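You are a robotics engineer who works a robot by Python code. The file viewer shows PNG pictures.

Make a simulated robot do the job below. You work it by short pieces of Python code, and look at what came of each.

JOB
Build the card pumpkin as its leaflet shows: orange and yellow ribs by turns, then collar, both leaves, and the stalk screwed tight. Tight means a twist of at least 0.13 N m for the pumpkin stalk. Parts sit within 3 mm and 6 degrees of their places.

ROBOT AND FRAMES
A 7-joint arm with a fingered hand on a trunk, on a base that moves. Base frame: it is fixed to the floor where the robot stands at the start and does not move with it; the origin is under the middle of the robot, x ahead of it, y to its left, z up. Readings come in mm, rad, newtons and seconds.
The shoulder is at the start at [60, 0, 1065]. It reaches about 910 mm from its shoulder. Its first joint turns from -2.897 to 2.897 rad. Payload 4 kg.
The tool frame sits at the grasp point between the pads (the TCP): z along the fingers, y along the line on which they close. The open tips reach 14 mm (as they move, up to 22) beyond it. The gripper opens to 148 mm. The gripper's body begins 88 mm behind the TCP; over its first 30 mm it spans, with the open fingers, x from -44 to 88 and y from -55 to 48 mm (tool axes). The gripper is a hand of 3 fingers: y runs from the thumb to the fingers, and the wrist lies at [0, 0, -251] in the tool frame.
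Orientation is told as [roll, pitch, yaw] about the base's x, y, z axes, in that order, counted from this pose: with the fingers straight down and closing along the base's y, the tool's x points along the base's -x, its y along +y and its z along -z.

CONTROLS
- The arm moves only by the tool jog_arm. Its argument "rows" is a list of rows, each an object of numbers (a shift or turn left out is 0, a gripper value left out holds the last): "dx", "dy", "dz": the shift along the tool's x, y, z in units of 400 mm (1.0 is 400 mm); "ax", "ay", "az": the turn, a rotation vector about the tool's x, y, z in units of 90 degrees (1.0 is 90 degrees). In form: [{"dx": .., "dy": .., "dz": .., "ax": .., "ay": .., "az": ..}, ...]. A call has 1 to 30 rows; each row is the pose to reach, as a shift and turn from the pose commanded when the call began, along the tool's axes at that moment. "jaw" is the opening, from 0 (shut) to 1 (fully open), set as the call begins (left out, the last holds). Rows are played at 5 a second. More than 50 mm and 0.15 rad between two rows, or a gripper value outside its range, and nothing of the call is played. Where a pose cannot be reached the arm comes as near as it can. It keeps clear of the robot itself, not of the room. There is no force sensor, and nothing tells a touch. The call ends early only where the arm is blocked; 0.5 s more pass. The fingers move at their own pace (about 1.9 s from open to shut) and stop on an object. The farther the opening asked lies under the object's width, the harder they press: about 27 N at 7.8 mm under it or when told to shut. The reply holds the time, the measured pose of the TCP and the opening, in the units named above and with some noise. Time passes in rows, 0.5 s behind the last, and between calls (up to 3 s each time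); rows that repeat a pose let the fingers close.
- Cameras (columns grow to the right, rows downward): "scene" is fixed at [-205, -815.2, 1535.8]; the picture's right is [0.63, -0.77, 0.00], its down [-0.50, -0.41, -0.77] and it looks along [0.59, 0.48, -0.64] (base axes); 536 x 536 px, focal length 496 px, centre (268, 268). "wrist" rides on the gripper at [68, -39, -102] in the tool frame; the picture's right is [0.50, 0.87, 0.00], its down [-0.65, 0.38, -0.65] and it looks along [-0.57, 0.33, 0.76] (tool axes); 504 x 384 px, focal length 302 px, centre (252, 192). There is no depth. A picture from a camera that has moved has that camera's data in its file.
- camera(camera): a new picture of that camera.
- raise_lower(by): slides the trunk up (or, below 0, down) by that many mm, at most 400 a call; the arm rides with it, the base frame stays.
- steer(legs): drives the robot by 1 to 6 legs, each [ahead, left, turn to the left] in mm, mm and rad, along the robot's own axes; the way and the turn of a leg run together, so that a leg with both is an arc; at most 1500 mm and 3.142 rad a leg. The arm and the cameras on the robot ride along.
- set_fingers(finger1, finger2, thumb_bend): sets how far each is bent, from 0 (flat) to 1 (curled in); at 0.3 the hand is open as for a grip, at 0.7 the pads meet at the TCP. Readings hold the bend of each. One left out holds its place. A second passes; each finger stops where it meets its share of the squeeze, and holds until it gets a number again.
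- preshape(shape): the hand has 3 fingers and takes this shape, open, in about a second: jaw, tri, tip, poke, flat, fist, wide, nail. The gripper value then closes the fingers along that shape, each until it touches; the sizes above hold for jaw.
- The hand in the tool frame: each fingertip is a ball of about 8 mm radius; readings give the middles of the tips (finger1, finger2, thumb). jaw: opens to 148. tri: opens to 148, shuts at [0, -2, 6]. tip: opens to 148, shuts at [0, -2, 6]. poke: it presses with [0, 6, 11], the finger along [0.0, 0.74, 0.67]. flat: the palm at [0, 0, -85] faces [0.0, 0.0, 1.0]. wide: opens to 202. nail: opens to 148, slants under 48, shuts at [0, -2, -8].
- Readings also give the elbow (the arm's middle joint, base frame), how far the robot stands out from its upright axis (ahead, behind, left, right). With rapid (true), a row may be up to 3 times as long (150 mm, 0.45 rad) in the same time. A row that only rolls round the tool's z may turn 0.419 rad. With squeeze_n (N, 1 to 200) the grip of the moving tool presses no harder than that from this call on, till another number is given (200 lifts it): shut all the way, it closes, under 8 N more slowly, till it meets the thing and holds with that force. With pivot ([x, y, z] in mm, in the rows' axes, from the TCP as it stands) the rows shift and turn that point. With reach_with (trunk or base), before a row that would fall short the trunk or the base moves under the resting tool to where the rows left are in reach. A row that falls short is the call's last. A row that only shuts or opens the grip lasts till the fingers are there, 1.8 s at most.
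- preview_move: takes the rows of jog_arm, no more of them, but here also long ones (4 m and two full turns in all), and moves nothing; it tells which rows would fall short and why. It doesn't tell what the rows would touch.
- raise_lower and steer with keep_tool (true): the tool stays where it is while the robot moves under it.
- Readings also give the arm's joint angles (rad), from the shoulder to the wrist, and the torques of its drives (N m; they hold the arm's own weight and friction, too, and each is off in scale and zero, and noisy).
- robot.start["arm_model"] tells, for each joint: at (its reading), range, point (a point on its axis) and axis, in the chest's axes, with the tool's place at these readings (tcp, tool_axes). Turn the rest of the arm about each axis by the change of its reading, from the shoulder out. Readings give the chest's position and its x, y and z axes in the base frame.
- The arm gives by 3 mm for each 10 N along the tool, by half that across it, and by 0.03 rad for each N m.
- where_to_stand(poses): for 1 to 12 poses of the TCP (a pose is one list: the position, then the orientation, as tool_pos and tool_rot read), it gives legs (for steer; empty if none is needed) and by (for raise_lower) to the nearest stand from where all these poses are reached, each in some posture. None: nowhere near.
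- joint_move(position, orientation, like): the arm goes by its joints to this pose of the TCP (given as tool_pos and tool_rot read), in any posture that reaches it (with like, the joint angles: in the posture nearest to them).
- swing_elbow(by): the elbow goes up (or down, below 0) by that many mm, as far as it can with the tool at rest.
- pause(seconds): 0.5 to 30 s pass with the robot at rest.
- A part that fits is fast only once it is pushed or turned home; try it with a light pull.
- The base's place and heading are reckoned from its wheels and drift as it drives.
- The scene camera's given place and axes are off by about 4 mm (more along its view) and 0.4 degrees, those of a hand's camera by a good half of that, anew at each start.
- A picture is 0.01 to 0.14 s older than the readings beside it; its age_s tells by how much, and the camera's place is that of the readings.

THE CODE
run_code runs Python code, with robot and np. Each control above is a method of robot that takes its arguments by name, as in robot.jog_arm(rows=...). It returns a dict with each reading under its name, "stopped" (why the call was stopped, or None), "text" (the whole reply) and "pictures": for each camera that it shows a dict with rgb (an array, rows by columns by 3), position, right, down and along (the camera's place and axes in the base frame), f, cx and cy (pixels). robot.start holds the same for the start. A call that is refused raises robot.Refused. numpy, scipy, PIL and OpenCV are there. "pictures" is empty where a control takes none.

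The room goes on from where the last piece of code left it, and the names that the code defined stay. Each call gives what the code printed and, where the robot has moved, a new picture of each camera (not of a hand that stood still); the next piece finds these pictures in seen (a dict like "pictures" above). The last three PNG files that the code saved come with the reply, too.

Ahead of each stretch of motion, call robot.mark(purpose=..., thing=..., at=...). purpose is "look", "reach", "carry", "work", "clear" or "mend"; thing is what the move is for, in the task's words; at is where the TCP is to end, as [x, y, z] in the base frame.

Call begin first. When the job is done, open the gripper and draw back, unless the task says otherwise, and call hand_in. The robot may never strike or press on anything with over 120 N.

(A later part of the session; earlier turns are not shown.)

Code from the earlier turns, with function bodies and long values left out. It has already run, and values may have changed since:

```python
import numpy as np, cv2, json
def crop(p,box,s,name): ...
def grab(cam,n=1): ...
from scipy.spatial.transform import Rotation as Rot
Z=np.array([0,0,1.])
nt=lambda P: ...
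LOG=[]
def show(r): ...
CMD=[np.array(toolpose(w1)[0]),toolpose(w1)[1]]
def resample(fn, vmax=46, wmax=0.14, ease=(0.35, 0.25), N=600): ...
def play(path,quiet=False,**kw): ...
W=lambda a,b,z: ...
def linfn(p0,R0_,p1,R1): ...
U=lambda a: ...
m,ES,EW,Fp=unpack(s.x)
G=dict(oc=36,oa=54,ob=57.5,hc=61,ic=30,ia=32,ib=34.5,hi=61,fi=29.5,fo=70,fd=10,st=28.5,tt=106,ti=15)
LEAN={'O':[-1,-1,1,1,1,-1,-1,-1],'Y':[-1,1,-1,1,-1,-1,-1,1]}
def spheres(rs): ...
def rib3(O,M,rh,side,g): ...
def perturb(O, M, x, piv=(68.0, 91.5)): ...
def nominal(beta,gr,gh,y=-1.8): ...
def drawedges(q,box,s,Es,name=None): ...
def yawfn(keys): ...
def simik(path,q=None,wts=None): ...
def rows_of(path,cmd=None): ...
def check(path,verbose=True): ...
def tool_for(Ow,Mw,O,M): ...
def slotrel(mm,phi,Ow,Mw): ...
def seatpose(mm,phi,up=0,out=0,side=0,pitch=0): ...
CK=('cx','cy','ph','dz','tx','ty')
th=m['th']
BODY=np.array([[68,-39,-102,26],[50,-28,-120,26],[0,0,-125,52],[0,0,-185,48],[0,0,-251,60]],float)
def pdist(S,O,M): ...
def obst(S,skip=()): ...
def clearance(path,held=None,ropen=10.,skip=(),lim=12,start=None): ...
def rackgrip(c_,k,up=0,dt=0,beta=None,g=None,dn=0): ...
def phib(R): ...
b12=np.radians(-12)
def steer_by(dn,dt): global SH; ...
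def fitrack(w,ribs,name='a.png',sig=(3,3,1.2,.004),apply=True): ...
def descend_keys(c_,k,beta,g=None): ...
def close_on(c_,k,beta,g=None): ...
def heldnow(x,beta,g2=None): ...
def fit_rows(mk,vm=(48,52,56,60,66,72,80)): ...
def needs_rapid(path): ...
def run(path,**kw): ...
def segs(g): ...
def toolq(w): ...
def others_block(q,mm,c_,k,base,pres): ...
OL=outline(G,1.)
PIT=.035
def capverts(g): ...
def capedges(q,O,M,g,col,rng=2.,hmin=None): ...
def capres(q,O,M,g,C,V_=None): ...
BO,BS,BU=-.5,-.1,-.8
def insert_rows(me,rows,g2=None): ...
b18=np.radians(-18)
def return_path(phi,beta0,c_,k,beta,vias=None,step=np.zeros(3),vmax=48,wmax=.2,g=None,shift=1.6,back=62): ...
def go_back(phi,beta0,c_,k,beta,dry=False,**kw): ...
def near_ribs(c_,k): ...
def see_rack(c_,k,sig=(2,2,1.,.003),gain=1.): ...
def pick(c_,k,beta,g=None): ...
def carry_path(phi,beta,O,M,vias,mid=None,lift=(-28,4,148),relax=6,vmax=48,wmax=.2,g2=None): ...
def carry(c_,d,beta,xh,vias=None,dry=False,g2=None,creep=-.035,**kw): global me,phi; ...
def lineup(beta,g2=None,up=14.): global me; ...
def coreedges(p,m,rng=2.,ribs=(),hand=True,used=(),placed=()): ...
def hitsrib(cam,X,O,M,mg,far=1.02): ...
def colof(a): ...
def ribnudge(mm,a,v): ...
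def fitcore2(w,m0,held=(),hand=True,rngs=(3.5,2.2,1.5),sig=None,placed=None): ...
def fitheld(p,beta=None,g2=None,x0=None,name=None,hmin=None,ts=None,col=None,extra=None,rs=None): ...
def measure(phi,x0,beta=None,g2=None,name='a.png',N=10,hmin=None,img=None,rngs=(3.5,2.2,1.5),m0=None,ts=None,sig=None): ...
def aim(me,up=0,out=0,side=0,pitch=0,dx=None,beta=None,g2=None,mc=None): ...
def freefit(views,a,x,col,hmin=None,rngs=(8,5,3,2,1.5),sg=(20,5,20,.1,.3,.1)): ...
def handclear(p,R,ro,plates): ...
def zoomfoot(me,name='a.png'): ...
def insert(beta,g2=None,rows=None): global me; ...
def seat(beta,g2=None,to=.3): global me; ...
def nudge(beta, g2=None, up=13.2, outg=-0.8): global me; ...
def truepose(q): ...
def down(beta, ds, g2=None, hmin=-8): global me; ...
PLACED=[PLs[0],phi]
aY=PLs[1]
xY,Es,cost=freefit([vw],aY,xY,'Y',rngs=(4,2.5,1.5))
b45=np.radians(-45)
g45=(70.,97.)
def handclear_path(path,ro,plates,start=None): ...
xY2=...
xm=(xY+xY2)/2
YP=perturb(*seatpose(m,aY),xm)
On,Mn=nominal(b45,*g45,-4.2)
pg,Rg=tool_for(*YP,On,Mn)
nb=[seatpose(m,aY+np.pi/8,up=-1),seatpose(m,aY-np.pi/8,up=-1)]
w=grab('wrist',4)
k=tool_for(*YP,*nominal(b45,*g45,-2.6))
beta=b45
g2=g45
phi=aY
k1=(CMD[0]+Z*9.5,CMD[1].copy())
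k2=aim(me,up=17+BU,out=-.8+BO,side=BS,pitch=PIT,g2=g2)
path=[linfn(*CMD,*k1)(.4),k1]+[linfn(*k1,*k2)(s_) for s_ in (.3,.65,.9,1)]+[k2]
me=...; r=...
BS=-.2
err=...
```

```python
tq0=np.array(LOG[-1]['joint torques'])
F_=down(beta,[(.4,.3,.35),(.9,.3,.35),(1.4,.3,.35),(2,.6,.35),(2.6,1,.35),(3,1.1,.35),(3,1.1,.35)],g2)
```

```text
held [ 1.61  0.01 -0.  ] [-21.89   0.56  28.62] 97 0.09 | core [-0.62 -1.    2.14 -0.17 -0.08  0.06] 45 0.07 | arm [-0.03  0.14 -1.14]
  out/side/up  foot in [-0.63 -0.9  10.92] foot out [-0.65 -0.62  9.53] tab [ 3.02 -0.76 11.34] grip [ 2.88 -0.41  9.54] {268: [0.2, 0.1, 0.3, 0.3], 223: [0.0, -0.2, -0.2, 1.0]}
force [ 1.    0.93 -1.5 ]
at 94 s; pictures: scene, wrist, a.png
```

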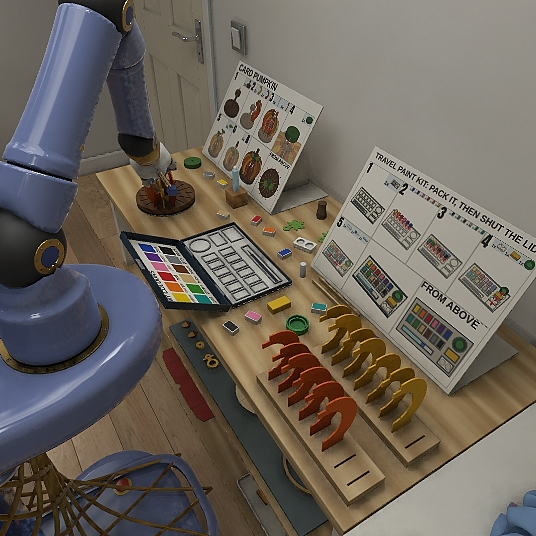

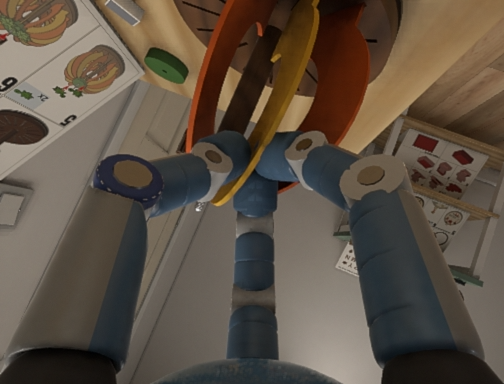

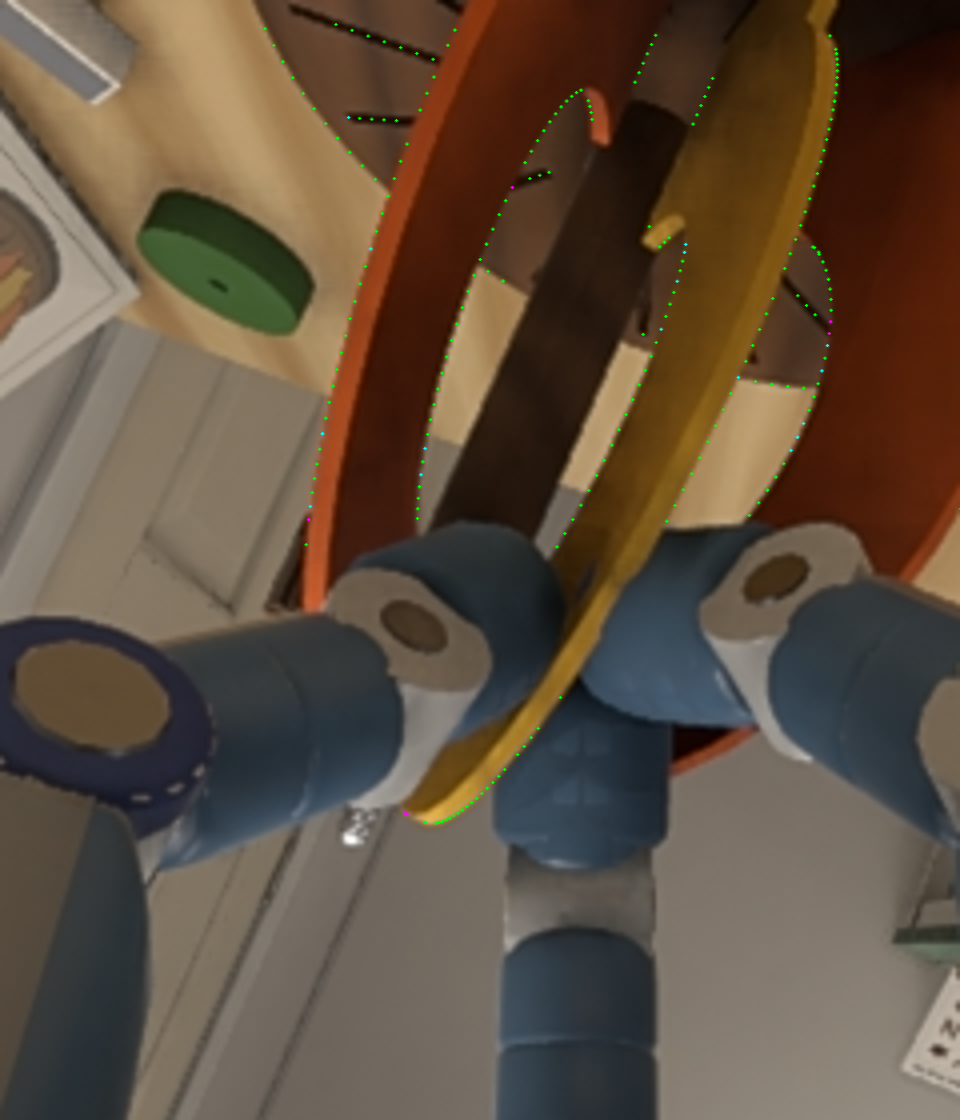

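```python
F_=down(beta,[(.8,.1,.3),(1.8,.1,.3),(3,.1,.3),(4,.1,.3),(4,.1,.3)],g2,hmin=-5);me['tq0']=tq0
if me['rel'][2,2]<8.4 and F_[2]<3:
    BS=-.35;r=play(insert_rows(me,[(5,0,0,.018),(4,0,0,.004),(4,0,0,.004)],g2),quiet=True);me=measure(phi,me['x'],beta,g2,hmin=-2,N=6,name='b.png')
    p,R=tool_for(*seatpose(m,phi,up=me['rel'][4,2]),me['O'],me['M'])
    for ro in ([17,17,13],[19,18,13.5],[21,19,13.5]): print(ro,handclear(p,R,ro,[seatpose(m,phi,up=-1)]+nb))
```

```text
held [ 1.53 -0.    0.05] [-23.27  -0.98  29.97] 99 0.09 | core [-0.84 -0.39  0.77 -0.03  1.9   0.85] 50 0.07 | arm [ 0.41  0.86 -1.32]
  out/side/up  foot in [-0.59 -0.49  6.38] foot out [-0.61 -0.13  5.11] tab [ 2.72 -0.18  6.77] grip [2.6  0.28 5.12] {268: [0.2, 0.2, 0.4, 0.5], 223: [0.0, -0.1, -0.2, 1.1]}
force [ 0.63  0.54 -0.6 ]
held [ 1.5  -0.01  0.04] [-24.08  -1.44  32.62] 96 0.08 | core [-0.58 -0.73  1.96  0.31  0.08 -0.62] 54 0.06 | arm [ 0.47 -0.1  -0.65]
  out/side/up  foot in [-0.06 -0.35  3.8 ] foot out [-0.06 -0.42  3.68] tab [ 0.25 -0.04  3.84] grip [ 0.24 -0.14  3.69] {268: [0.2, 0.2, 0.4, 0.4], 223: [0.0, -0.2, -0.3, 1.0]}
[17, 17, 13] [[0.4, 0.2, 1.4], [30.2, 22.1, 5.0], [10.8, 1.4, 27.3]]
[19, 18, 13.5] [[1.4, 0.7, 1.9], [31.6, 22.3, 4.6], [10.4, 0.9, 27.8]]
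[21, 19, 13.5] [[2.4, 1.2, 1.9], [33.0, 22.5, 4.6], [9.9, 0.4, 27.8]]
at 96 s; pictures: scene, wrist, a.png, b.png
```

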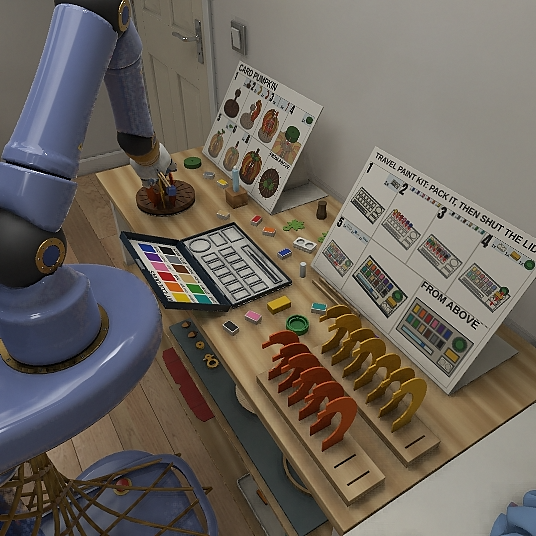

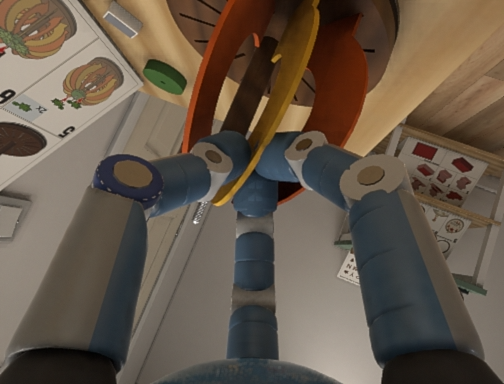

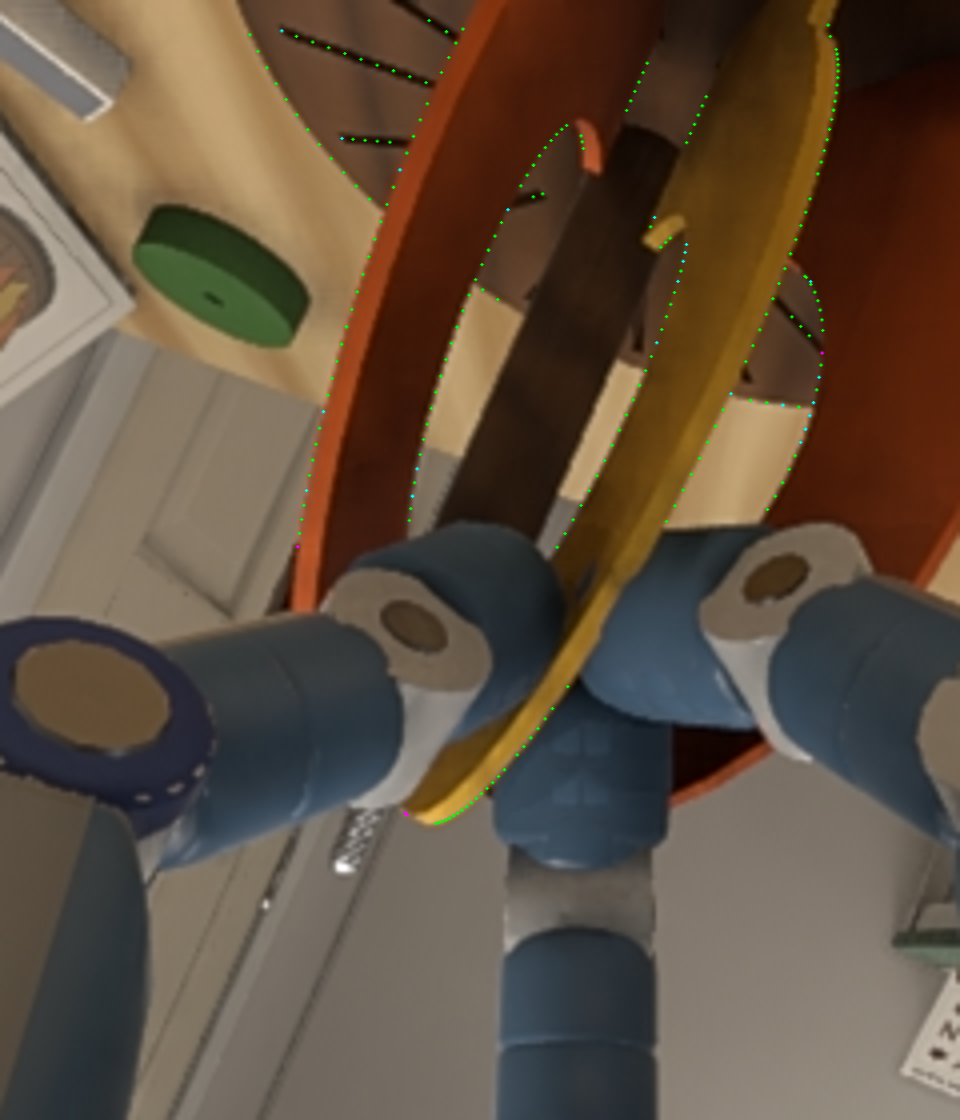

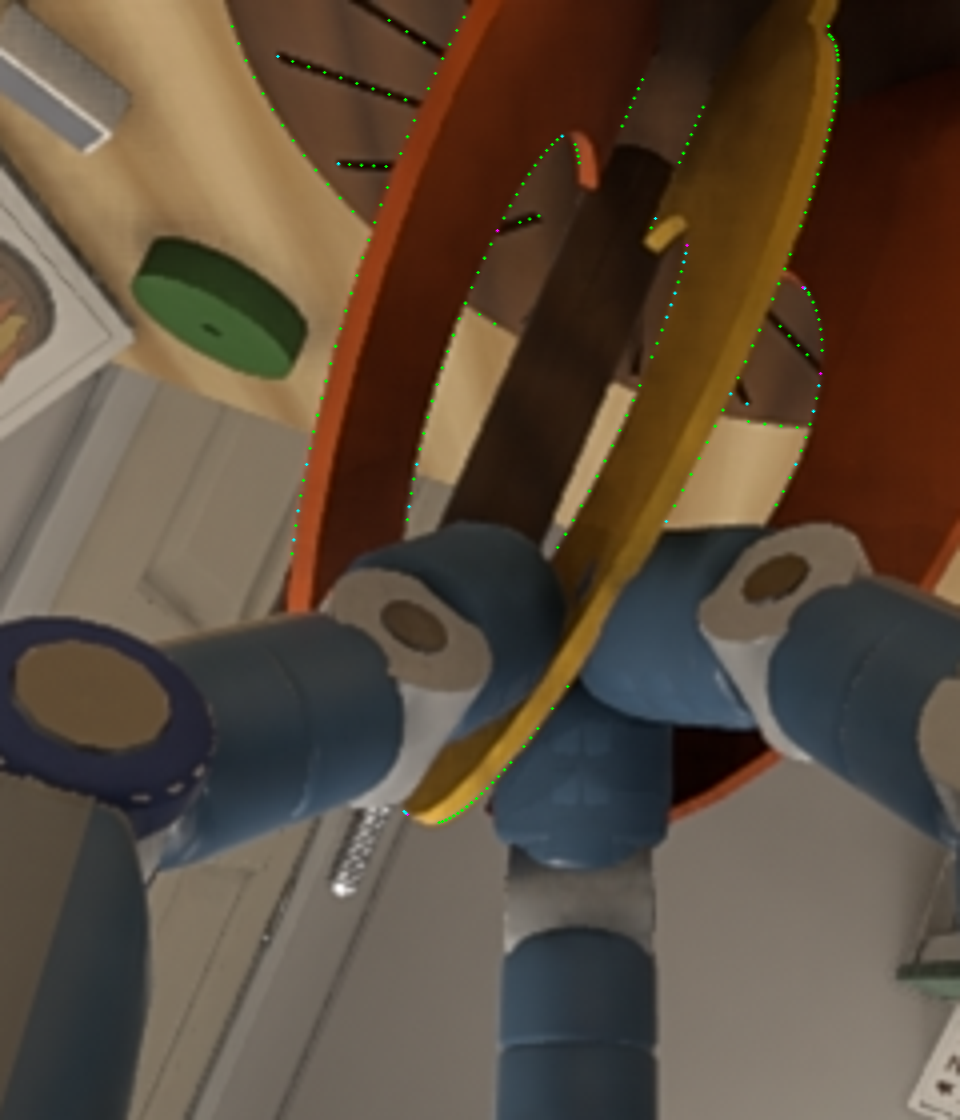

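```python
import inspect
names=['carry','pick','see_rack','go_back','return_path','measure','lineup','nudge','down','seat','aim','close_on','run','play','check','clearance','insert_rows','slotrel','tool_for','nominal','rackgrip','rackpose','heldnow','zoomfoot','steer_by','seatpose','fitheld','fitcore2','fitrack']
print(LOG[-1]);print(m);print(G);print(CMD)
w=grab('wrist',6);crop(w,(0,0,504,384),2,'a.png');sc=grab('scene',4);crop(sc,(0,0,536,536),2,'b.png')
```

```text
{'stopped': None, 'text': "time_s: 96.1\ntool_pos: [482.5, 86.2, 926.7]\ntool_rot: [-0.029, -0.787, 0.796]\nwidth: 3.2\nshape: jaw\nbend: [0.7, 0.7, 0.69]\nfingertips: [[8.1, 6.5, 3.9], [-5.3, 5.4, 5.3], [0.0, -9.1, 5.7]]\njoint angles: [-0.586, 0.679, 0.323, 2.047, -0.106, -0.319, -1.819]\njoint torques: [0.22, -14.07, 1.96, -3.52, 0.0, -0.73, -0.04]\nelbow: [229.5, -164.2, 1375.1]\njoints allow a turn about the tool's z of: [6.283, -3.491]\ntrunk travel left (down, up): [-571.0, 19.0]\nrobot x, y, heading: [-55.1, -215.4, -0.336]\nstands out: [448.0, 306.0, 487.0, 321.0]\nchest position: [-55.5, -214.8, 1134.6]\nchest axes: [[0.9433, -0.3319, 0.0], [0.3319, 0.9433, -0.0003], [0.0001, 0.0002, 1.0]]", 'time_s': 96.1, 'tool_pos': [482.5, 86.2, 926.7], 'tool_rot': [-0.029, -0.787, 0.796], 'width': 3.2, 'shape': 'jaw', 'bend': [0.7, 0.7, 0.69], 'fingertips': [[8.1, 6.5, 3.9], [-5.3, 5.4, 5.3], [0.0, -9.1, 5.7]], 'joint angles': [-0.586, 0.679, 0.323, 2.047, -0.106, -0.319, -1.819], 'joint torques': [0.22, -14.07, 1.96, -3.52, 0.0, -0.73, -0.04], 'elbow': [229.5, -164.2, 1375.1], "joints allow a turn about the tool's z of": [6.283, -3.491], 'trunk travel left (down, up)': [-571.0, 19.0], 'robot x, y, heading': [-55.1, -215.4, -0.336], 'stands out': [448.0, 306.0, 487.0, 321.0], 'chest position': [-55.5, -214.8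, 1134.6], 'chest axes': [[0.9433, -0.3319, 0.0], [0.3319, 0.9433, -0.0003], [0.0001, 0.0002, 1.0]]}
{'th': np.float64(-0.3424849775725015), 'zt': np.float64(799.6887106305602), 'zr': np.float64(817.9406258833193), 'nO': np.float64(396.3998711458834), 'nY': np.float64(512.277217142047), 't0': np.float64(-370.38093182530554), 'hw': np.float64(34.86332308923306), 'he': np.float64(20.382274915638895), 'pitch': np.float64(31.976806049516096), 'fl': np.float64(20.500246182213758), 'cx': np.float64(535.830699158706), 'cy': np.float64(139.5566773864606), 'ph': np.float64(3.556262107779403), 'ro': np.float64(71.94108640786493), 'ri': np.float64(30.301990102250144), 'zd': np.float64(822.1326527048028), 'zh': np.float64(928.1980997956083), 'rh': np.float64(16.20063896605218), 'rho': np.float64(27.997243139532493), 'zr2': np.float64(956.6980997956083), 'Rd': np.float64(80.0002340329294), 'rp': 8.5, 'hh': 12.0, 'sw': 2.6, 'rrod': 2.5, 'tx': 0.0, 'ty': 0.0, 'dz': 0.0}
{'oc': np.float64(38.9313024756764), 'oa': np.float64(51.87325401257102), 'ob': np.float64(58.16049800538168), 'hc': np.float64(60.14494043647024), 'ic': np.float64(29.836108848272556), 'ia': np.float64(33.211613507878766), 'ib': np.float64(35.07056919924445), 'hi': np.float64(59.635745562466845), 'fi': 29.3, 'fo': np.float64(70.43220338109116), 'fd': np.float64(12.237994290188302), 'st': np.float64(29.01724826908201), 'tt': np.float64(106.40562205173853), 'ti': np.float64(15.11740921578025), 'T': np.float64(2.430567350166628), 'io0': np.float64(-0.21935094405658076), 'oo0': np.float64(0.02101580601275385), 'io1': np.float64(-0.01960822089734246), 'oo1': np.float64(0.09229240300423269), 'io2': np.float64(-0.072214976425615), 'oo2': np.float64(-0.06030334455771827), 'io3': np.float64(-0.07467394764974405), 'oo3': np.float64(0.03213442802732665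), 'io4': np.float64(-0.00550186207118858), 'oo4': np.float64(0.05894370041969044), 'bO': np.float64(-0.01938996246737016), 'bY': np.float64(0.01967134621706402)}
[array([482.07,  86.59, 927.9 ]), array([[-0.49, -0.7 ,  0.52],
       [-0.51,  0.71,  0.49],
       [-0.71, -0.03, -0.7 ]])]
at 96 s; pictures: a.png, b.png
```

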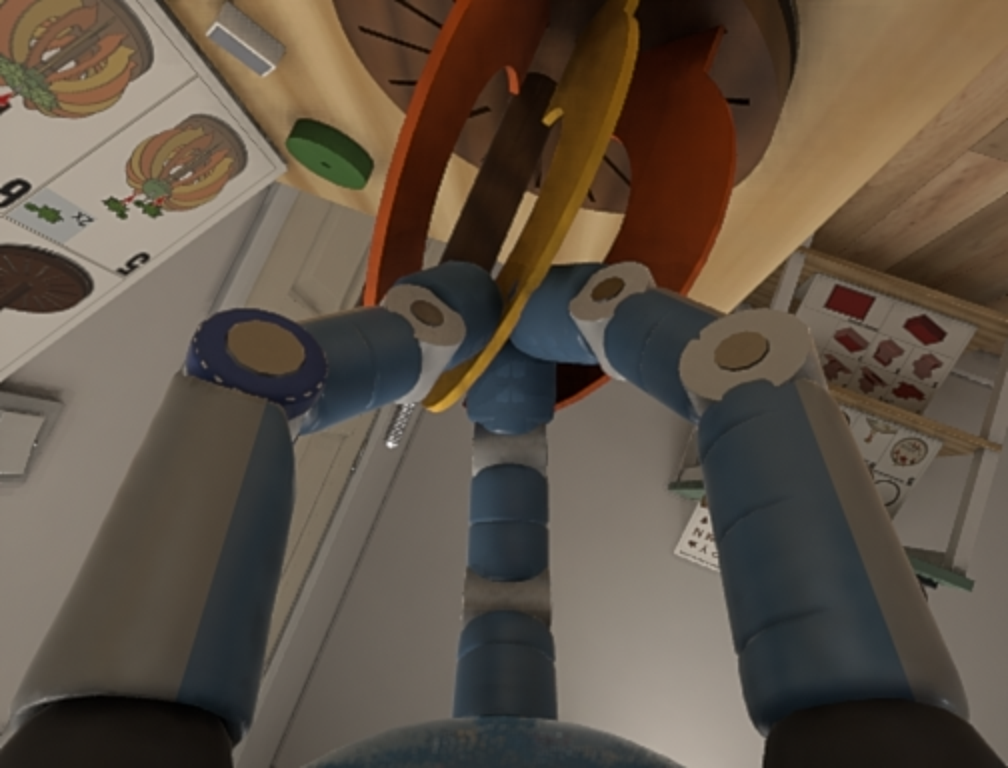

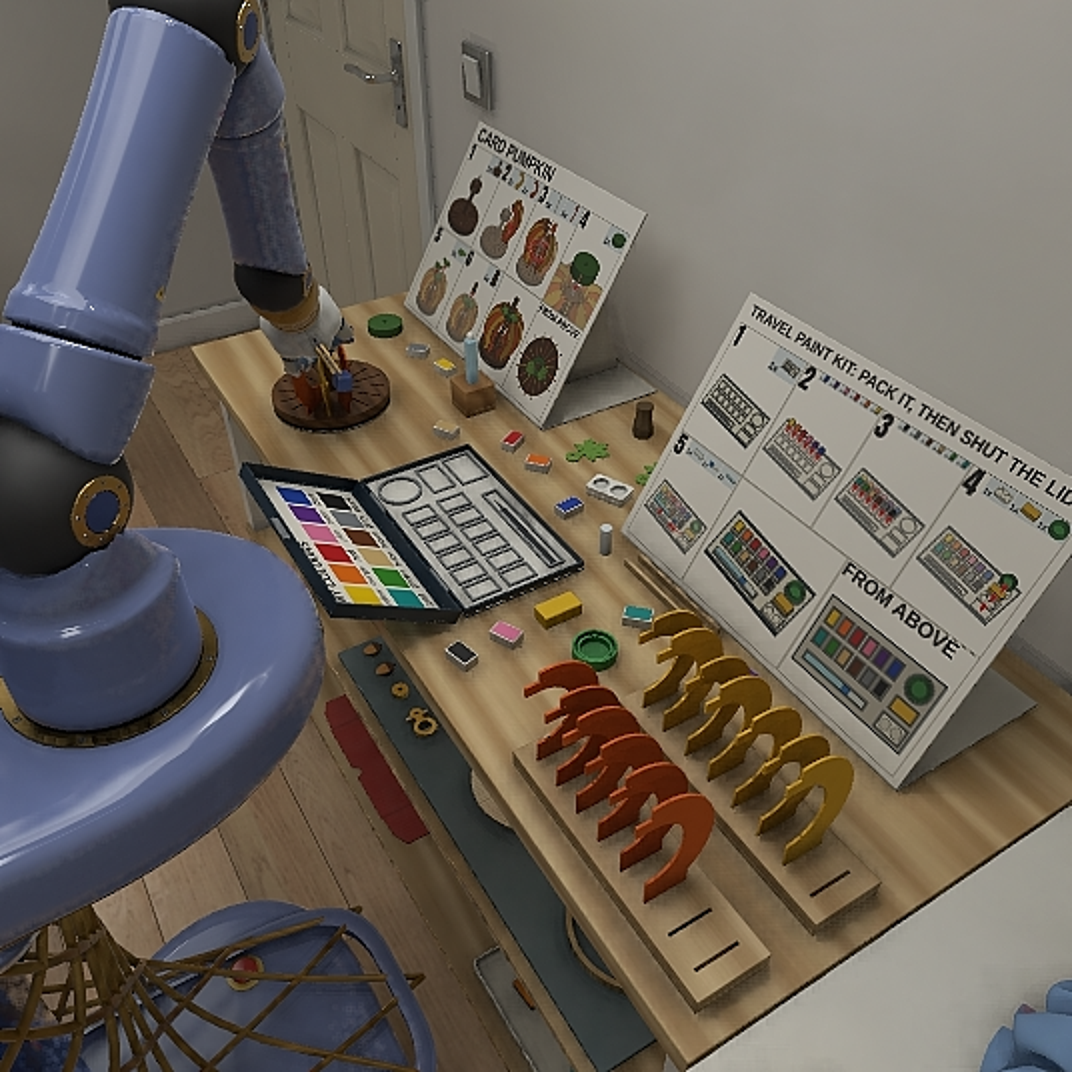

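```python
robot.mark(purpose='clear',thing='yellow rib',at=CMD[0].tolist())
r=robot.set_fingers(finger1=.635,finger2=.645,thumb_bend=.668);show(r);print(r['fingertips'],r['bend'])
w=grab('wrist',8);wL=w;crop(w,(100,0,400,260),4,'a.png')
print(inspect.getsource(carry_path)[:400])
mc,draw,nv=fitcore2(w,me['mc'],[],placed=PLACED+[aY]);print(nv,np.array([mc[k]-m[k] for k in CK]));drawedges(w,(110,0,350,280),4,draw,'b.png')
```

```text
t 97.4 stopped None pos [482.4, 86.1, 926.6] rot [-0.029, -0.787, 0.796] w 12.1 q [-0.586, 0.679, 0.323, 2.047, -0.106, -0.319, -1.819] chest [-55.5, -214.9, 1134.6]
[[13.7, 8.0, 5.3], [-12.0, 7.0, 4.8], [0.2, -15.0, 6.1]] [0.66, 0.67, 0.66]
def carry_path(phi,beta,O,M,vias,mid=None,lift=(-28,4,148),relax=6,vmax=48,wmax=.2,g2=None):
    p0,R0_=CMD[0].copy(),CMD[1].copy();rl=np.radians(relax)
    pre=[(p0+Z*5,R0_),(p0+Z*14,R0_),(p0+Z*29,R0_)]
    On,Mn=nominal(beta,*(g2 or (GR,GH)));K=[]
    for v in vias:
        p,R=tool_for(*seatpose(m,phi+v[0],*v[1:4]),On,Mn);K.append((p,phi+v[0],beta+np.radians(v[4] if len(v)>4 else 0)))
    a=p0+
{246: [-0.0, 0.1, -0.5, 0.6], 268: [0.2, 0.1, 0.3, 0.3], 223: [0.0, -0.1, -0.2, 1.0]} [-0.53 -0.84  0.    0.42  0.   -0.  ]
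at 97 s; pictures: scene, wrist, a.png, b.png
```

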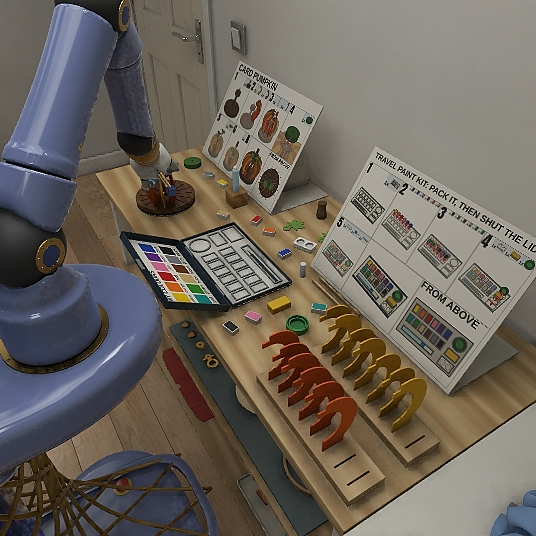

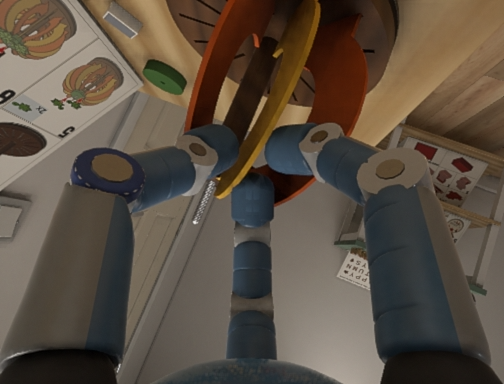

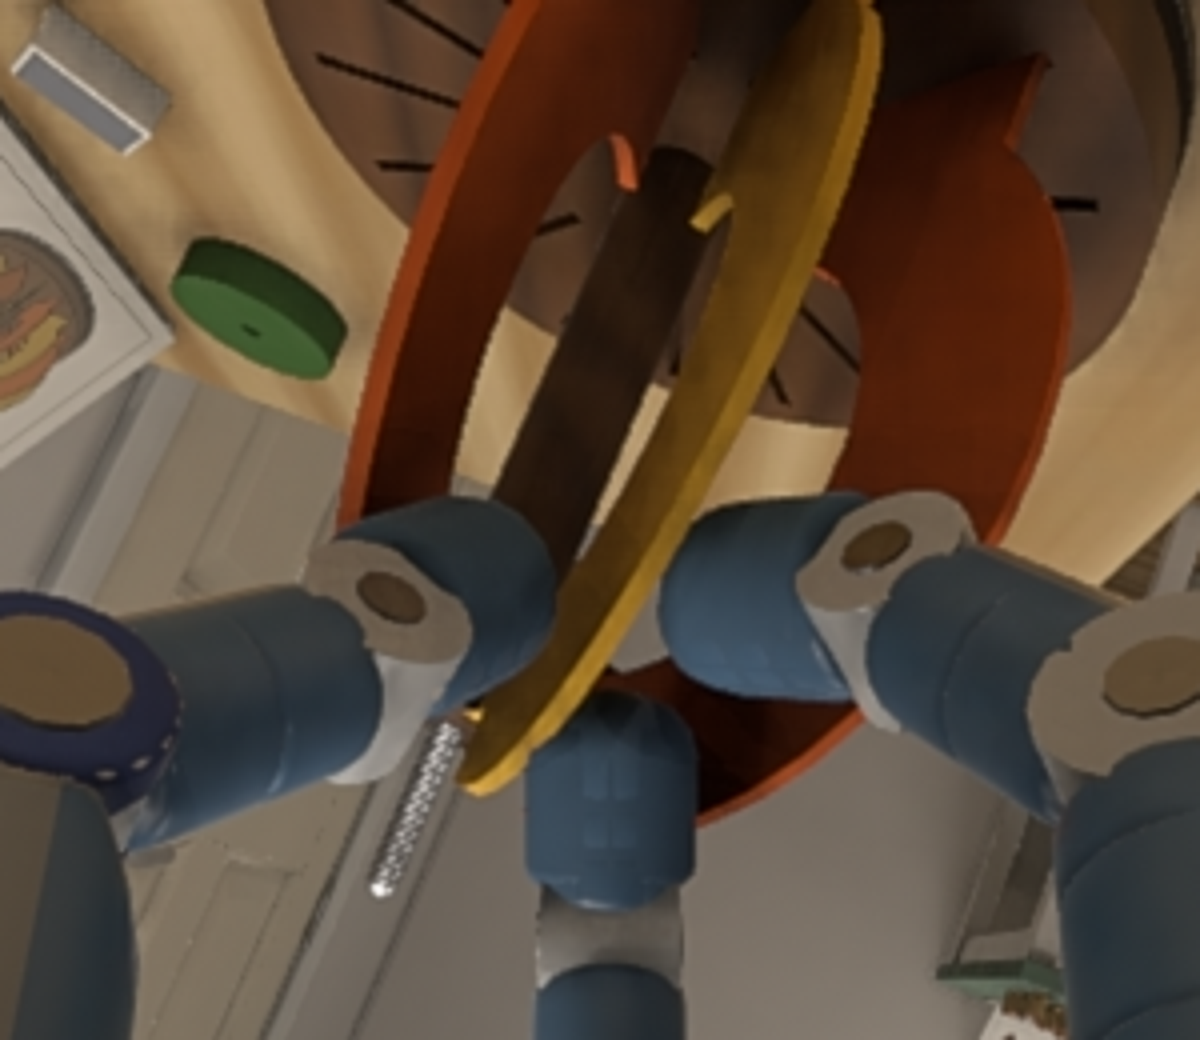

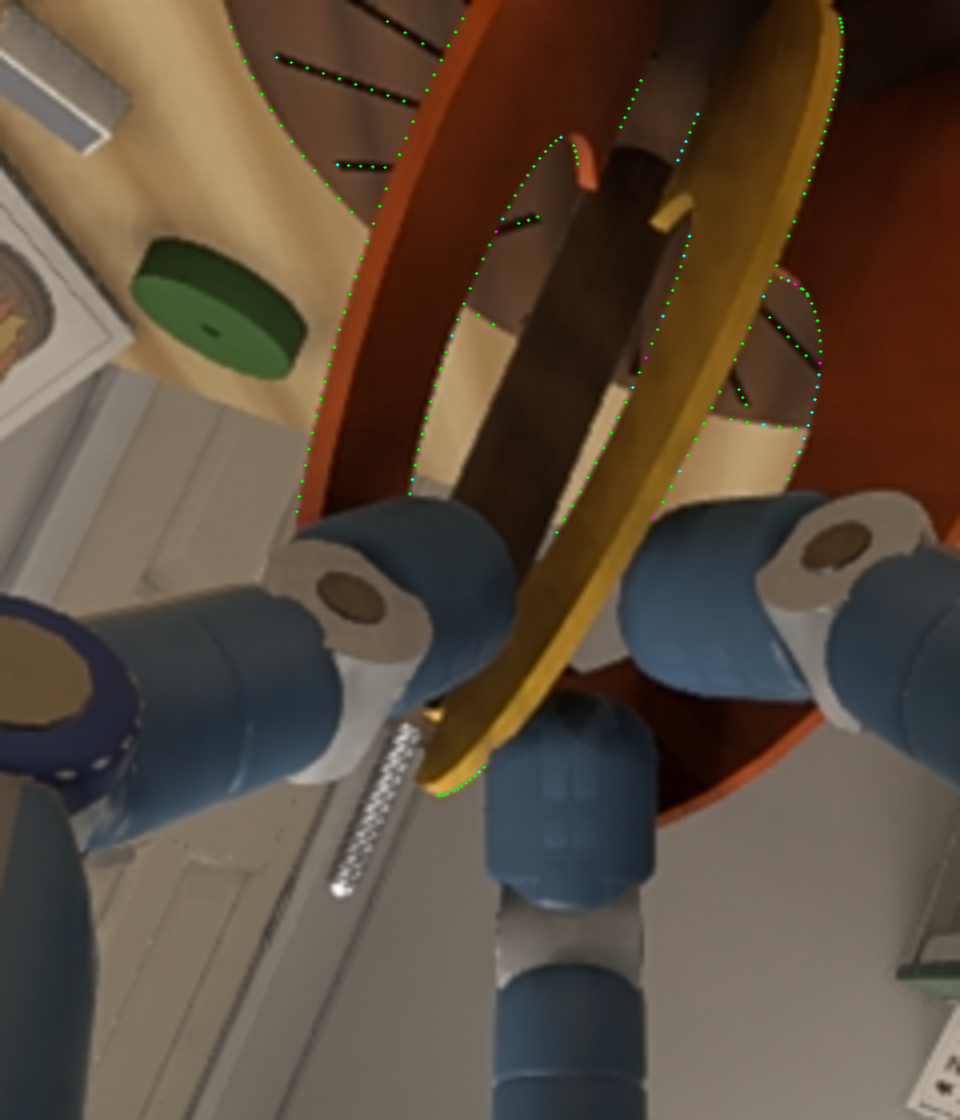

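```python
if aY not in PLACED: PLACED.append(aY)
def return_path(phi,beta0,c_,k,beta,vias=None,step=np.zeros(3),vmax=48,wmax=.2,g=None,shift=0.,back=(52,40),pre=((1,0),(7,0),(17,2),(31,12))):
    p0,R=CMD[0].copy(),CMD[1].copy();e=U(np.array(phi));y=-np.cross(Z,e);b=p0+y*shift
    pre=[(b+e*o+Z*u,R) for o,u in pre]
    a=b+e*back[0]+Z*back[1]+(y*back[2] if len(back)>2 else 0);A=nt(a);yaw=phi-th
    hov=rackgrip(c_,k,55,.025*LEAN[c_][k]*110-2,beta,g)[0]-step;B=nt(hov)
    if vias is None: vias=[(W(.5*(A[0]+440),A[1]+.28*(B[1]-A[1]),1008),.68),(W(.3*440+.7*B[0],A[1]+.8*(B[1]-A[1]),1002),.15)]
    keys=[(pre[-1][0],phi,beta0),(a,phi-.04*yaw,beta0)]+[(v[0],th+v[1]*yaw,beta+(beta0-beta)*v[1]+np.radians(v[2] if len(v)>2 else 0)) for v in vias]+[(hov,th,beta)]
    fn=yawfn(keys);r0=Rot.from_matrix(fn(0)[1].T@R).as_rotvec()
    def gg(x):
        p,R_=fn(x);return p,R_@Rot.from_rotvec(r0*(1-x)**2).as_matrix()
    return pre+resample(gg,vmax=vmax,wmax=wmax,ease=(.5,.25))
def go_back(phi,beta0,c_,k,beta,dry=False,ro=(22,22,14),**kw):
    path=fit_rows(lambda **q:return_path(phi,beta0,c_,k,beta,**kw,**q));cl=clearance(path,ropen=ro,lim=10)
    bad=[a for a,b in cl.items() if b[0]<(-1.5 if b[1]<=3 else 3 if b[1]<=5 else 8)]
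    if not check(path,dry) or bad or dry: print('NOT RUN',bad,len(path));return path
    robot.mark(purpose='reach',thing=('orange' if c_=='O' else 'yellow')+' rib',at=rackgrip(c_,k,beta=beta)[0].tolist())
    r=run(path);print('at the rack',r['time_s'],r['joint angles']);return r
def clearance(path,held=None,ropen=10.,skip=(),lim=12,start=None):
    pts=[tuple(start or CMD)]+list(path);F_=np.vstack([spheres([ropen]*3 if np.isscalar(ropen) else ropen)[:,:4],BODY]);out={}
    if held is not None: Rb=np.c_[rib3(*held,OL[::3],np.zeros(len(OL[::3])),G),np.full(len(OL[::3]),1.2)]
    for i in range(len(path)):
        fn=linfn(*pts[i],*pts[i+1])
        for s_ in (.25,.5,.75,1):
            p,R=fn(s_)
            for nm,S in (('hand',F_),)+((('rib',Rb),) if held is not None else ()):
                for k,v in obst(np.c_[p+S[:,:3]@R.T,S[:,3]],skip).items():
                    if v<out.get((nm,k),(lim,))[0]: out[(nm,k)]=(round(float(v),1),i+1)
    print('clearances',{a+'-'+b:v for (a,b),v in out.items()});return out
r=robot.camera(camera='wrist');print(r.get('fingertips'),r.get('bend'))
print(np.degrees(phi-th),beta,b12,b18,LEAN)
p=go_back(phi,b45,'Y',6,b12,dry=True,ro=(16,14.5,15),shift=1.6)
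print(handclear_path(p[:6],(16,14.5,15),[seatpose(m,a) for a in PLACED]))
print(np.array(simik(p)).round(2))
```

```text
None None
245.8817533795951 -0.7853981633974483 -0.20943951023931956 -0.3141592653589793 {'O': [-1.0, -1.0, 1.25, 1.2912554174701611, 1.2954393892677618, 1.2, 1.2302531541107702, -1.0], 'Y': [-1.0, 1.0, -1.0, 1.0, -0.8793064569686563, -0.9585093974602268, -1.0639474261264366, 1.2404419160683648]}
clearances {'hand-P268': (4.8, 1), 'hand-P223': (2.3, 1), 'hand-P246': (-0.3, 1)}
29 rows: every row is in reach | sim end [ 0.32  1.05 -0.67  0.97  3.57 -1.43 -2.41]
NOT RUN [] 29
[[ 4.9  2.3 -0.2]
 [ 7.1  3.4  0.9]
 [11.1  7.6  1.6]
 [19.1 16.   9. ]
 [34.7 31.6 25.8]
 [57.9 54.5 49.2]]
[[-0.59  0.67  0.32  2.06 -0.1  -0.32 -1.82]
 [-0.58  0.66  0.32  2.08 -0.11 -0.33 -1.82]
 [-0.56  0.64  0.33  2.11 -0.12 -0.35 -1.82]
 [-0.53  0.6   0.35  2.16 -0.13 -0.35 -1.81]
 [-0.63  0.51  0.28  2.22  0.02 -0.35 -1.8 ]
 [-0.84  0.41  0.11  2.29  0.34 -0.36 -1.86]
 [-1.04  0.34 -0.07  2.34  0.7  -0.34 -2.  ]
 [-1.21  0.29 -0.24  2.36  1.12 -0.33 -2.24]
 [-1.27  0.25 -0.31  2.37  1.53 -0.37 -2.5 ]
 [-1.24  0.22 -0.31  2.37  1.81 -0.44 -2.65]
 [-1.2   0.2  -0.32  2.36  2.01 -0.51 -2.73]
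 [-1.16  0.2  -0.33  2.34  2.15 -0.57 -2.76]
 [-1.11  0.2  -0.36  2.32  2.27 -0.63 -2.77]
 [-1.05  0.22 -0.39  2.29  2.37 -0.67 -2.77]
 [-0.99  0.24 -0.42  2.25  2.47 -0.71 -2.78]
 [-0.92  0.26 -0.45  2.21  2.57 -0.75 -2.78]
 [-0.84  0.3  -0.49  2.16  2.66 -0.79 -2.79]
 [-0.75  0.33 -0.52  2.1   2.76 -0.83 -2.8 ]
 [-0.66  0.38 -0.55  2.04  2.85 -0.87 -2.8 ]
 [-0.56  0.43 -0.57  1.96  2.94 -0.91 -2.8 ]
 [-0.46  0.49 -0.6   1.88  3.03 -0.96 -2.79]
 [-0.36  0.55 -0.62  1.79  3.12 -1.02 -2.78]
 [-0.25  0.61 -0.64  1.69  3.21 -1.08 -2.75]
 [-0.13  0.69 -0.65  1.57  3.29 -1.15 -2.71]
 [-0.01  0.77 -0.66  1.44  3.38 -1.22 -2.65]
 [ 0.12  0.87 -0.67  1.28  3.46 -1.29 -2.57]
 [ 0.22  0.96 -0.67  1.14  3.52 -1.35 -2.5 ]
 [ 0.28  1.02 -0.67  1.03  3.56 -1.4  -2.44]
 [ 0.32  1.05 -0.67  0.97  3.57 -1.43 -2.41]]
at 97 s; pictures: scene, wrist
```

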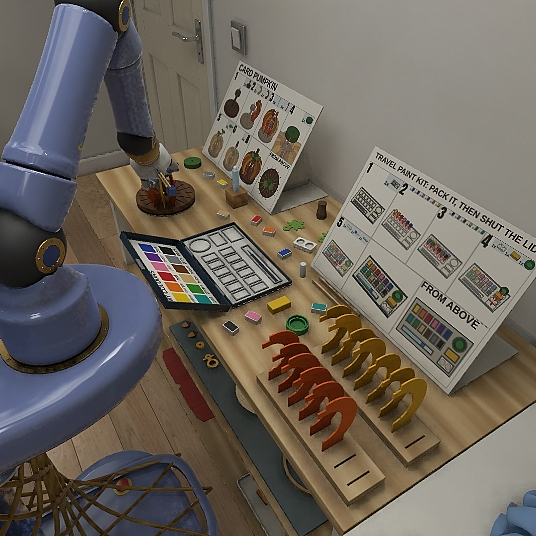

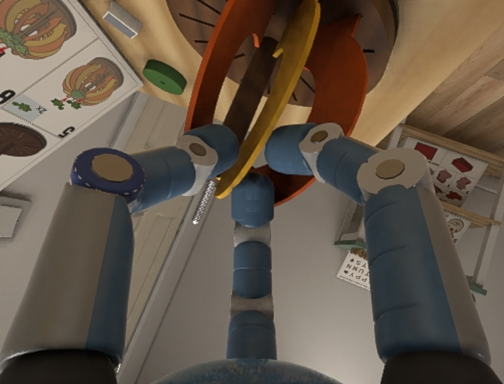

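```python
am=robot.start['arm_model']
print([ (j['range']) for j in am['joints']] if 'joints' in am else am)
for l in LOG[::2]:
    if 'joint angles' in l: print(l['time_s'],nt(np.array(l['tool_pos'])).round(),l['joint angles'])
```

```text
{'at': [-0.3461, -0.55606, -1.43641, 1.66644, -0.55083, 1.55858, -2.63143], 'range': [[-2.86234, 2.86234], [-1.46608, 2.05949], [-2.56563, 2.56563], [0.03491, 2.56563], [-2.86234, 2.86234], [-2.00713, 2.00713], [-3.00197, 3.00197]], 'point': [[60.1, 0.0, -161.7], [60.1, 0.0, 0.2], [10.0, -18.1, 86.0], [-90.8, -92.9, 288.7], [-56.8, -192.8, 318.7], [50.7, -384.6, 316.3], [50.7, -384.7, 246.3]], 'axis': [[-0.0001, 0.0, -1.0], [-0.3392, 0.9407, 0.0], [-0.4965, -0.179, 0.8494], [0.7464, 0.4116, 0.523], [0.4886, -0.8724, -0.0107], [0.8725, 0.4887, -0.0004], [0.0004, -0.0015, -1.0]], 'slides': [False, False, False, False, False, False, False], 'tcp': [50.8, -385.0, 65.7], 'tool_axes': [[-1.0, -0.0004, -0.0004], [-0.0004, 1.0, -0.0015], [0.0004, -0.0015, -1.0]]}
1.7 [  53. -537. 1130.] [-0.347, -0.557, -1.436, 1.667, -0.55, 1.559, -2.632]
6.9 [ 525.  289. 1079.] [-1.03, 0.681, -0.269, 1.021, -0.194, 1.143, -0.148]
13.6 [ 410. -601.  972.] [0.513, 0.747, -0.812, 1.403, 0.831, 1.185, 0.096]
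16.6 [ 417. -597.  912.] [0.461, 1.157, -0.934, 0.876, 0.557, 1.545, 0.463]
24.6 [399. 242. 978.] [-0.874, 0.473, -0.042, 1.876, 0.099, 0.478, -1.726]
27.1 [454. 237. 931.] [-0.447, 0.693, 0.297, 1.705, 0.11, 0.517, -2.559]
29.4 [454. 238. 924.] [-0.447, 0.709, 0.297, 1.707, 0.106, 0.501, -2.559]
30.8 [454. 239. 915.] [-0.45, 0.728, 0.297, 1.707, 0.101, 0.48, -2.559]
33.2 [450. 223. 954.] [-0.403, 0.627, 0.326, 1.747, 0.106, 0.546, -2.559]
39.9 [ 530. -597.  970.] [0.337, 1.166, -0.864, 0.834, 0.618, 1.52, 0.651]
43.2 [ 528. -595.  915.] [0.325, 1.22, -0.831, 0.902, 0.632, 1.407, 0.644]
50.5 [426. 245. 934.] [-0.953, 0.737, -0.031, 1.538, 0.024, 0.639, -1.829]
52.5 [427. 245. 925.] [-0.946, 0.756, -0.024, 1.539, 0.021, 0.621, -1.838]
59.8 [ 413. -562.  969.] [0.091, 0.984, -1.03, 1.468, 0.565, 1.307, 0.426]
62.7 [ 415. -563.  916.] [0.124, 1.065, -0.963, 1.477, 0.611, 1.216, 0.428]
70.4 [402. 263. 932.] [-1.178, 0.712, -0.202, 1.642, 0.009, 0.482, -1.178]
73.8 [402. 261. 934.] [-1.176, 0.723, -0.206, 1.607, 0.019, 0.538, -1.148]
75.6 [403. 261. 930.] [-1.157, 0.719, -0.187, 1.623, 0.016, 0.51, -1.182]
77.4 [403. 261. 931.] [-1.159, 0.721, -0.187, 1.623, 0.014, 0.51, -1.178]
80.6 [402. 261. 924.] [-1.159, 0.731, -0.185, 1.625, 0.014, 0.497, -1.176]
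83.2 [405. 263. 920.] [-1.15, 0.754, -0.18, 1.588, 0.014, 0.532, -1.182]
87.9 [427. 245. 935.] [-0.517, 0.665, 0.4, 1.943, -0.257, -0.044, -1.721]
91.1 [424. 242. 938.] [-0.489, 0.667, 0.407, 2.063, -0.188, -0.311, -1.796]
92.2 [424. 243. 936.] [-0.543, 0.665, 0.358, 2.07, -0.141, -0.344, -1.812]
95.2 [425. 242. 928.] [-0.546, 0.684, 0.351, 2.07, -0.145, -0.363, -1.815]
97.4 [425. 243. 927.] [-0.586, 0.679, 0.323, 2.047, -0.106, -0.319, -1.819]
at 97 s; pictures: none, as the robot has not moved
```

```python
def return_path(phi,beta0,c_,k,beta,vias=None,step=np.zeros(3),vmax=48,wmax=.2,g=None,shift=0.,back=(52,40),pre=((1,0),(7,0),(17,2),(31,12)),ba=None,ya=.04):
    p0,R=CMD[0].copy(),CMD[1].copy();e=U(np.array(phi));y=-np.cross(Z,e);b=p0+y*shift
    pre=[(b+e*o+Z*u,R) for o,u in pre];ba=beta0 if ba is None else ba
    a=b+e*back[0]+Z*back[1]+(y*back[2] if len(back)>2 else 0);A=nt(a);yaw=phi-th
    hov=rackgrip(c_,k,55,.025*LEAN[c_][k]*110-2,beta,g)[0]-step;B=nt(hov)
    if vias is None: vias=[(W(.5*(A[0]+440),A[1]+.28*(B[1]-A[1]),1008),.68),(W(.3*440+.7*B[0],A[1]+.8*(B[1]-A[1]),1002),.15)]
    keys=[(pre[-1][0],phi,beta0),(a,phi-ya*yaw,ba)]+[(v[0],th+v[1]*yaw,beta+(ba-beta)*v[1]+np.radians(v[2] if len(v)>2 else 0)) for v in vias]+[(hov,th,beta)]
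    fn=yawfn(keys);r0=Rot.from_matrix(fn(0)[1].T@R).as_rotvec()
    def gg(x):
        p,R_=fn(x);return p,R_@Rot.from_rotvec(r0*(1-x)**2).as_matrix()
    return pre+resample(gg,vmax=vmax,wmax=wmax,ease=(.5,.25))
print(phi,th)
for ba,ya in((-12,0),(-8,0),(-8,.02)):
    p=go_back(phi,b45,'Y',6,b12,dry=True,ro=(16,14.5,15),shift=1.8,pre=((1,0),(7,0),(17,2),(27,10)),back=(42,45),ba=np.radians(ba),ya=ya)
    print(np.array(simik(p)).round(2)[[3,4,5,6,7,8,9,10,12,14,18,22,-1]])
print(robot.preview_move(rows=rows_of(p))['text'])
```

```text
3.948961189478127 -0.3424849775725015
clearances {'hand-P268': (4.8, 1), 'hand-P223': (2.2, 1), 'hand-P246': (-0.3, 1)}
30 rows: every row is in reach | sim end [ 0.26  1.1  -0.84  0.97  0.58  1.46  0.66]
NOT RUN [] 30
[[-0.54  0.61  0.35  2.15 -0.13 -0.35 -1.81]
 [-0.59  0.57  0.31  2.09 -0.09 -0.16 -1.81]
 [-0.71  0.55  0.21  1.93 -0.06  0.2  -1.79]
 [-0.79  0.57  0.15  1.75 -0.08  0.55 -1.74]
 [-0.81  0.51  0.1   1.77 -0.07  0.65 -1.65]
 [-0.84  0.44  0.02  1.86 -0.07  0.63 -1.48]
 [-0.88  0.38 -0.05  1.93 -0.07  0.63 -1.3 ]
 [-0.91  0.33 -0.13  1.99 -0.09  0.63 -1.12]
 [-0.95  0.27 -0.27  2.08 -0.12  0.65 -0.78]
 [-0.95  0.23 -0.4   2.14 -0.14  0.68 -0.49]
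 [-0.81  0.28 -0.63  2.11 -0.06  0.77 -0.1 ]
 [-0.49  0.51 -0.79  1.88  0.19  0.95  0.12]
 [ 0.26  1.1  -0.84  0.97  0.58  1.46  0.66]]
clearances {'hand-P268': (4.8, 1), 'hand-P223': (2.2, 1), 'hand-P246': (-0.3, 1)}
30 rows: every row is in reach | sim end [ 0.26  1.1  -0.83  0.97  0.58  1.46  0.67]
NOT RUN [] 30
[[-0.54  0.61  0.35  2.15 -0.13 -0.35 -1.81]
 [-0.59  0.57  0.31  2.09 -0.09 -0.16 -1.81]
 [-0.72  0.55  0.2   1.93 -0.06  0.2  -1.79]
 [-0.8   0.59  0.14  1.73 -0.08  0.56 -1.74]
 [-0.82  0.57  0.11  1.67 -0.08  0.76 -1.69]
 [-0.83  0.49  0.05  1.77 -0.06  0.74 -1.53]
 [-0.85  0.43 -0.02  1.85 -0.05  0.72 -1.37]
 [-0.87  0.37 -0.09  1.92 -0.05  0.71 -1.2 ]
 [-0.9   0.29 -0.22  2.03 -0.07  0.7  -0.88]
 [-0.89  0.24 -0.35  2.11 -0.08  0.71 -0.58]
 [-0.77  0.27 -0.59  2.11 -0.03  0.77 -0.15]
 [-0.48  0.5  -0.77  1.89  0.19  0.93  0.1 ]
 [ 0.26  1.1  -0.83  0.97  0.58  1.46  0.67]]
clearances {'hand-P268': (4.8, 1), 'hand-P223': (2.2, 1), 'hand-P246': (-0.3, 1)}
30 rows: every row is in reach | sim end [ 0.25  1.11 -0.86  0.97  0.6   1.47  0.66]
NOT RUN [] 30
[[-0.54  0.61  0.35  2.15 -0.13 -0.35 -1.81]
 [-0.59  0.57  0.31  2.09 -0.09 -0.16 -1.81]
 [-0.73  0.55  0.19  1.93 -0.05  0.19 -1.78]
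 [-0.82  0.58  0.11  1.75 -0.07  0.54 -1.71]
 [-0.87  0.58  0.06  1.65 -0.07  0.77 -1.62]
 [-0.88  0.5  -0.    1.75 -0.05  0.74 -1.46]
 [-0.9   0.44 -0.07  1.84 -0.04  0.73 -1.31]
 [-0.91  0.38 -0.14  1.92 -0.04  0.71 -1.15]
 [-0.93  0.29 -0.27  2.04 -0.05  0.71 -0.85]
 [-0.92  0.24 -0.41  2.12 -0.07  0.71 -0.57]
 [-0.79  0.29 -0.64  2.11 -0.01  0.78 -0.16]
 [-0.49  0.52 -0.81  1.88  0.22  0.94  0.09]
 [ 0.25  1.11 -0.86  0.97  0.6   1.47  0.66]]
every row is in reach
fingertips at the last pose, as now bent (base frame): [[317.0, -726.0, 963.0], [294.0, -717.0, 968.0], [312.0, -700.0, 965.0]]
at 97 s; pictures: scene, wrist
```

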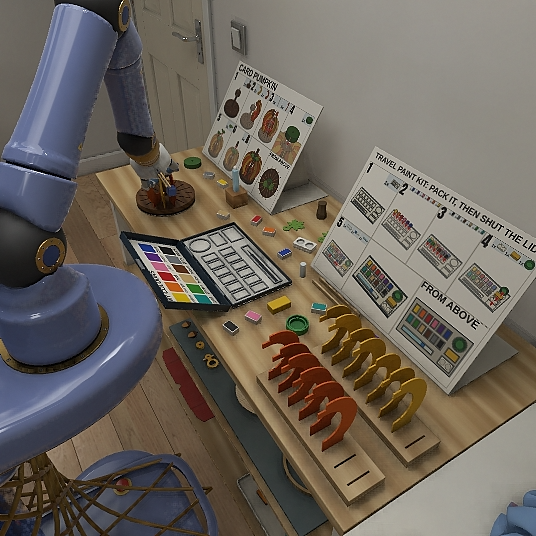

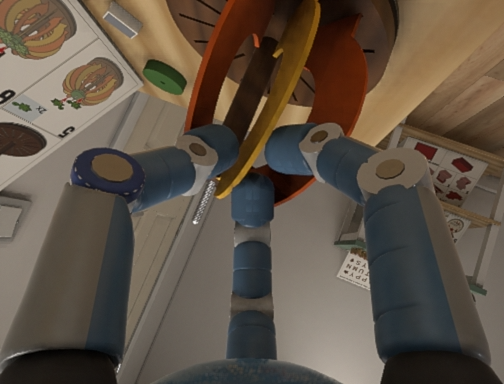

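```python
p=return_path(phi,b45,'Y',6,b12,shift=1.8,pre=((1,0),(7,0),(17,2),(27,10)),back=(42,45),ba=b12,ya=0)[:4]
robot.mark(purpose='clear',thing='yellow rib',at=p[-1][0].tolist())
r=play(p);print(r['fingertips'])
w=grab('wrist',8);crop(w,(100,0,400,260),3,'a.png')
mc,draw,nv=fitcore2(w,me['mc'],[],placed=PLACED);print(nv,np.array([mc[k]-m[k] for k in CK]));drawedges(w,(110,0,350,280),4,draw,'b.png')
```

```text
t 98.6 stopped None pos [462.1, 69.0, 938.5] rot [-0.03, -0.79, 0.796] w 16.2 q [-0.548, 0.613, 0.342, 2.149, -0.129, -0.351, -1.801] chest [-55.7, -215.1, 1134.6]
[[17.0, 11.1, 7.1], [-15.6, 8.7, 6.7], [0.2, -15.0, 6.1]]
{268: [0.2, 0.1, 0.5, 0.5], 246: [0.0, 0.2, -0.7, 0.4], 223: [0.0, -0.1, -0.3, 0.7]} [-0.97 -0.82  0.   -0.21  0.   -0.  ]
at 99 s; pictures: scene, wrist, a.png, b.png
```

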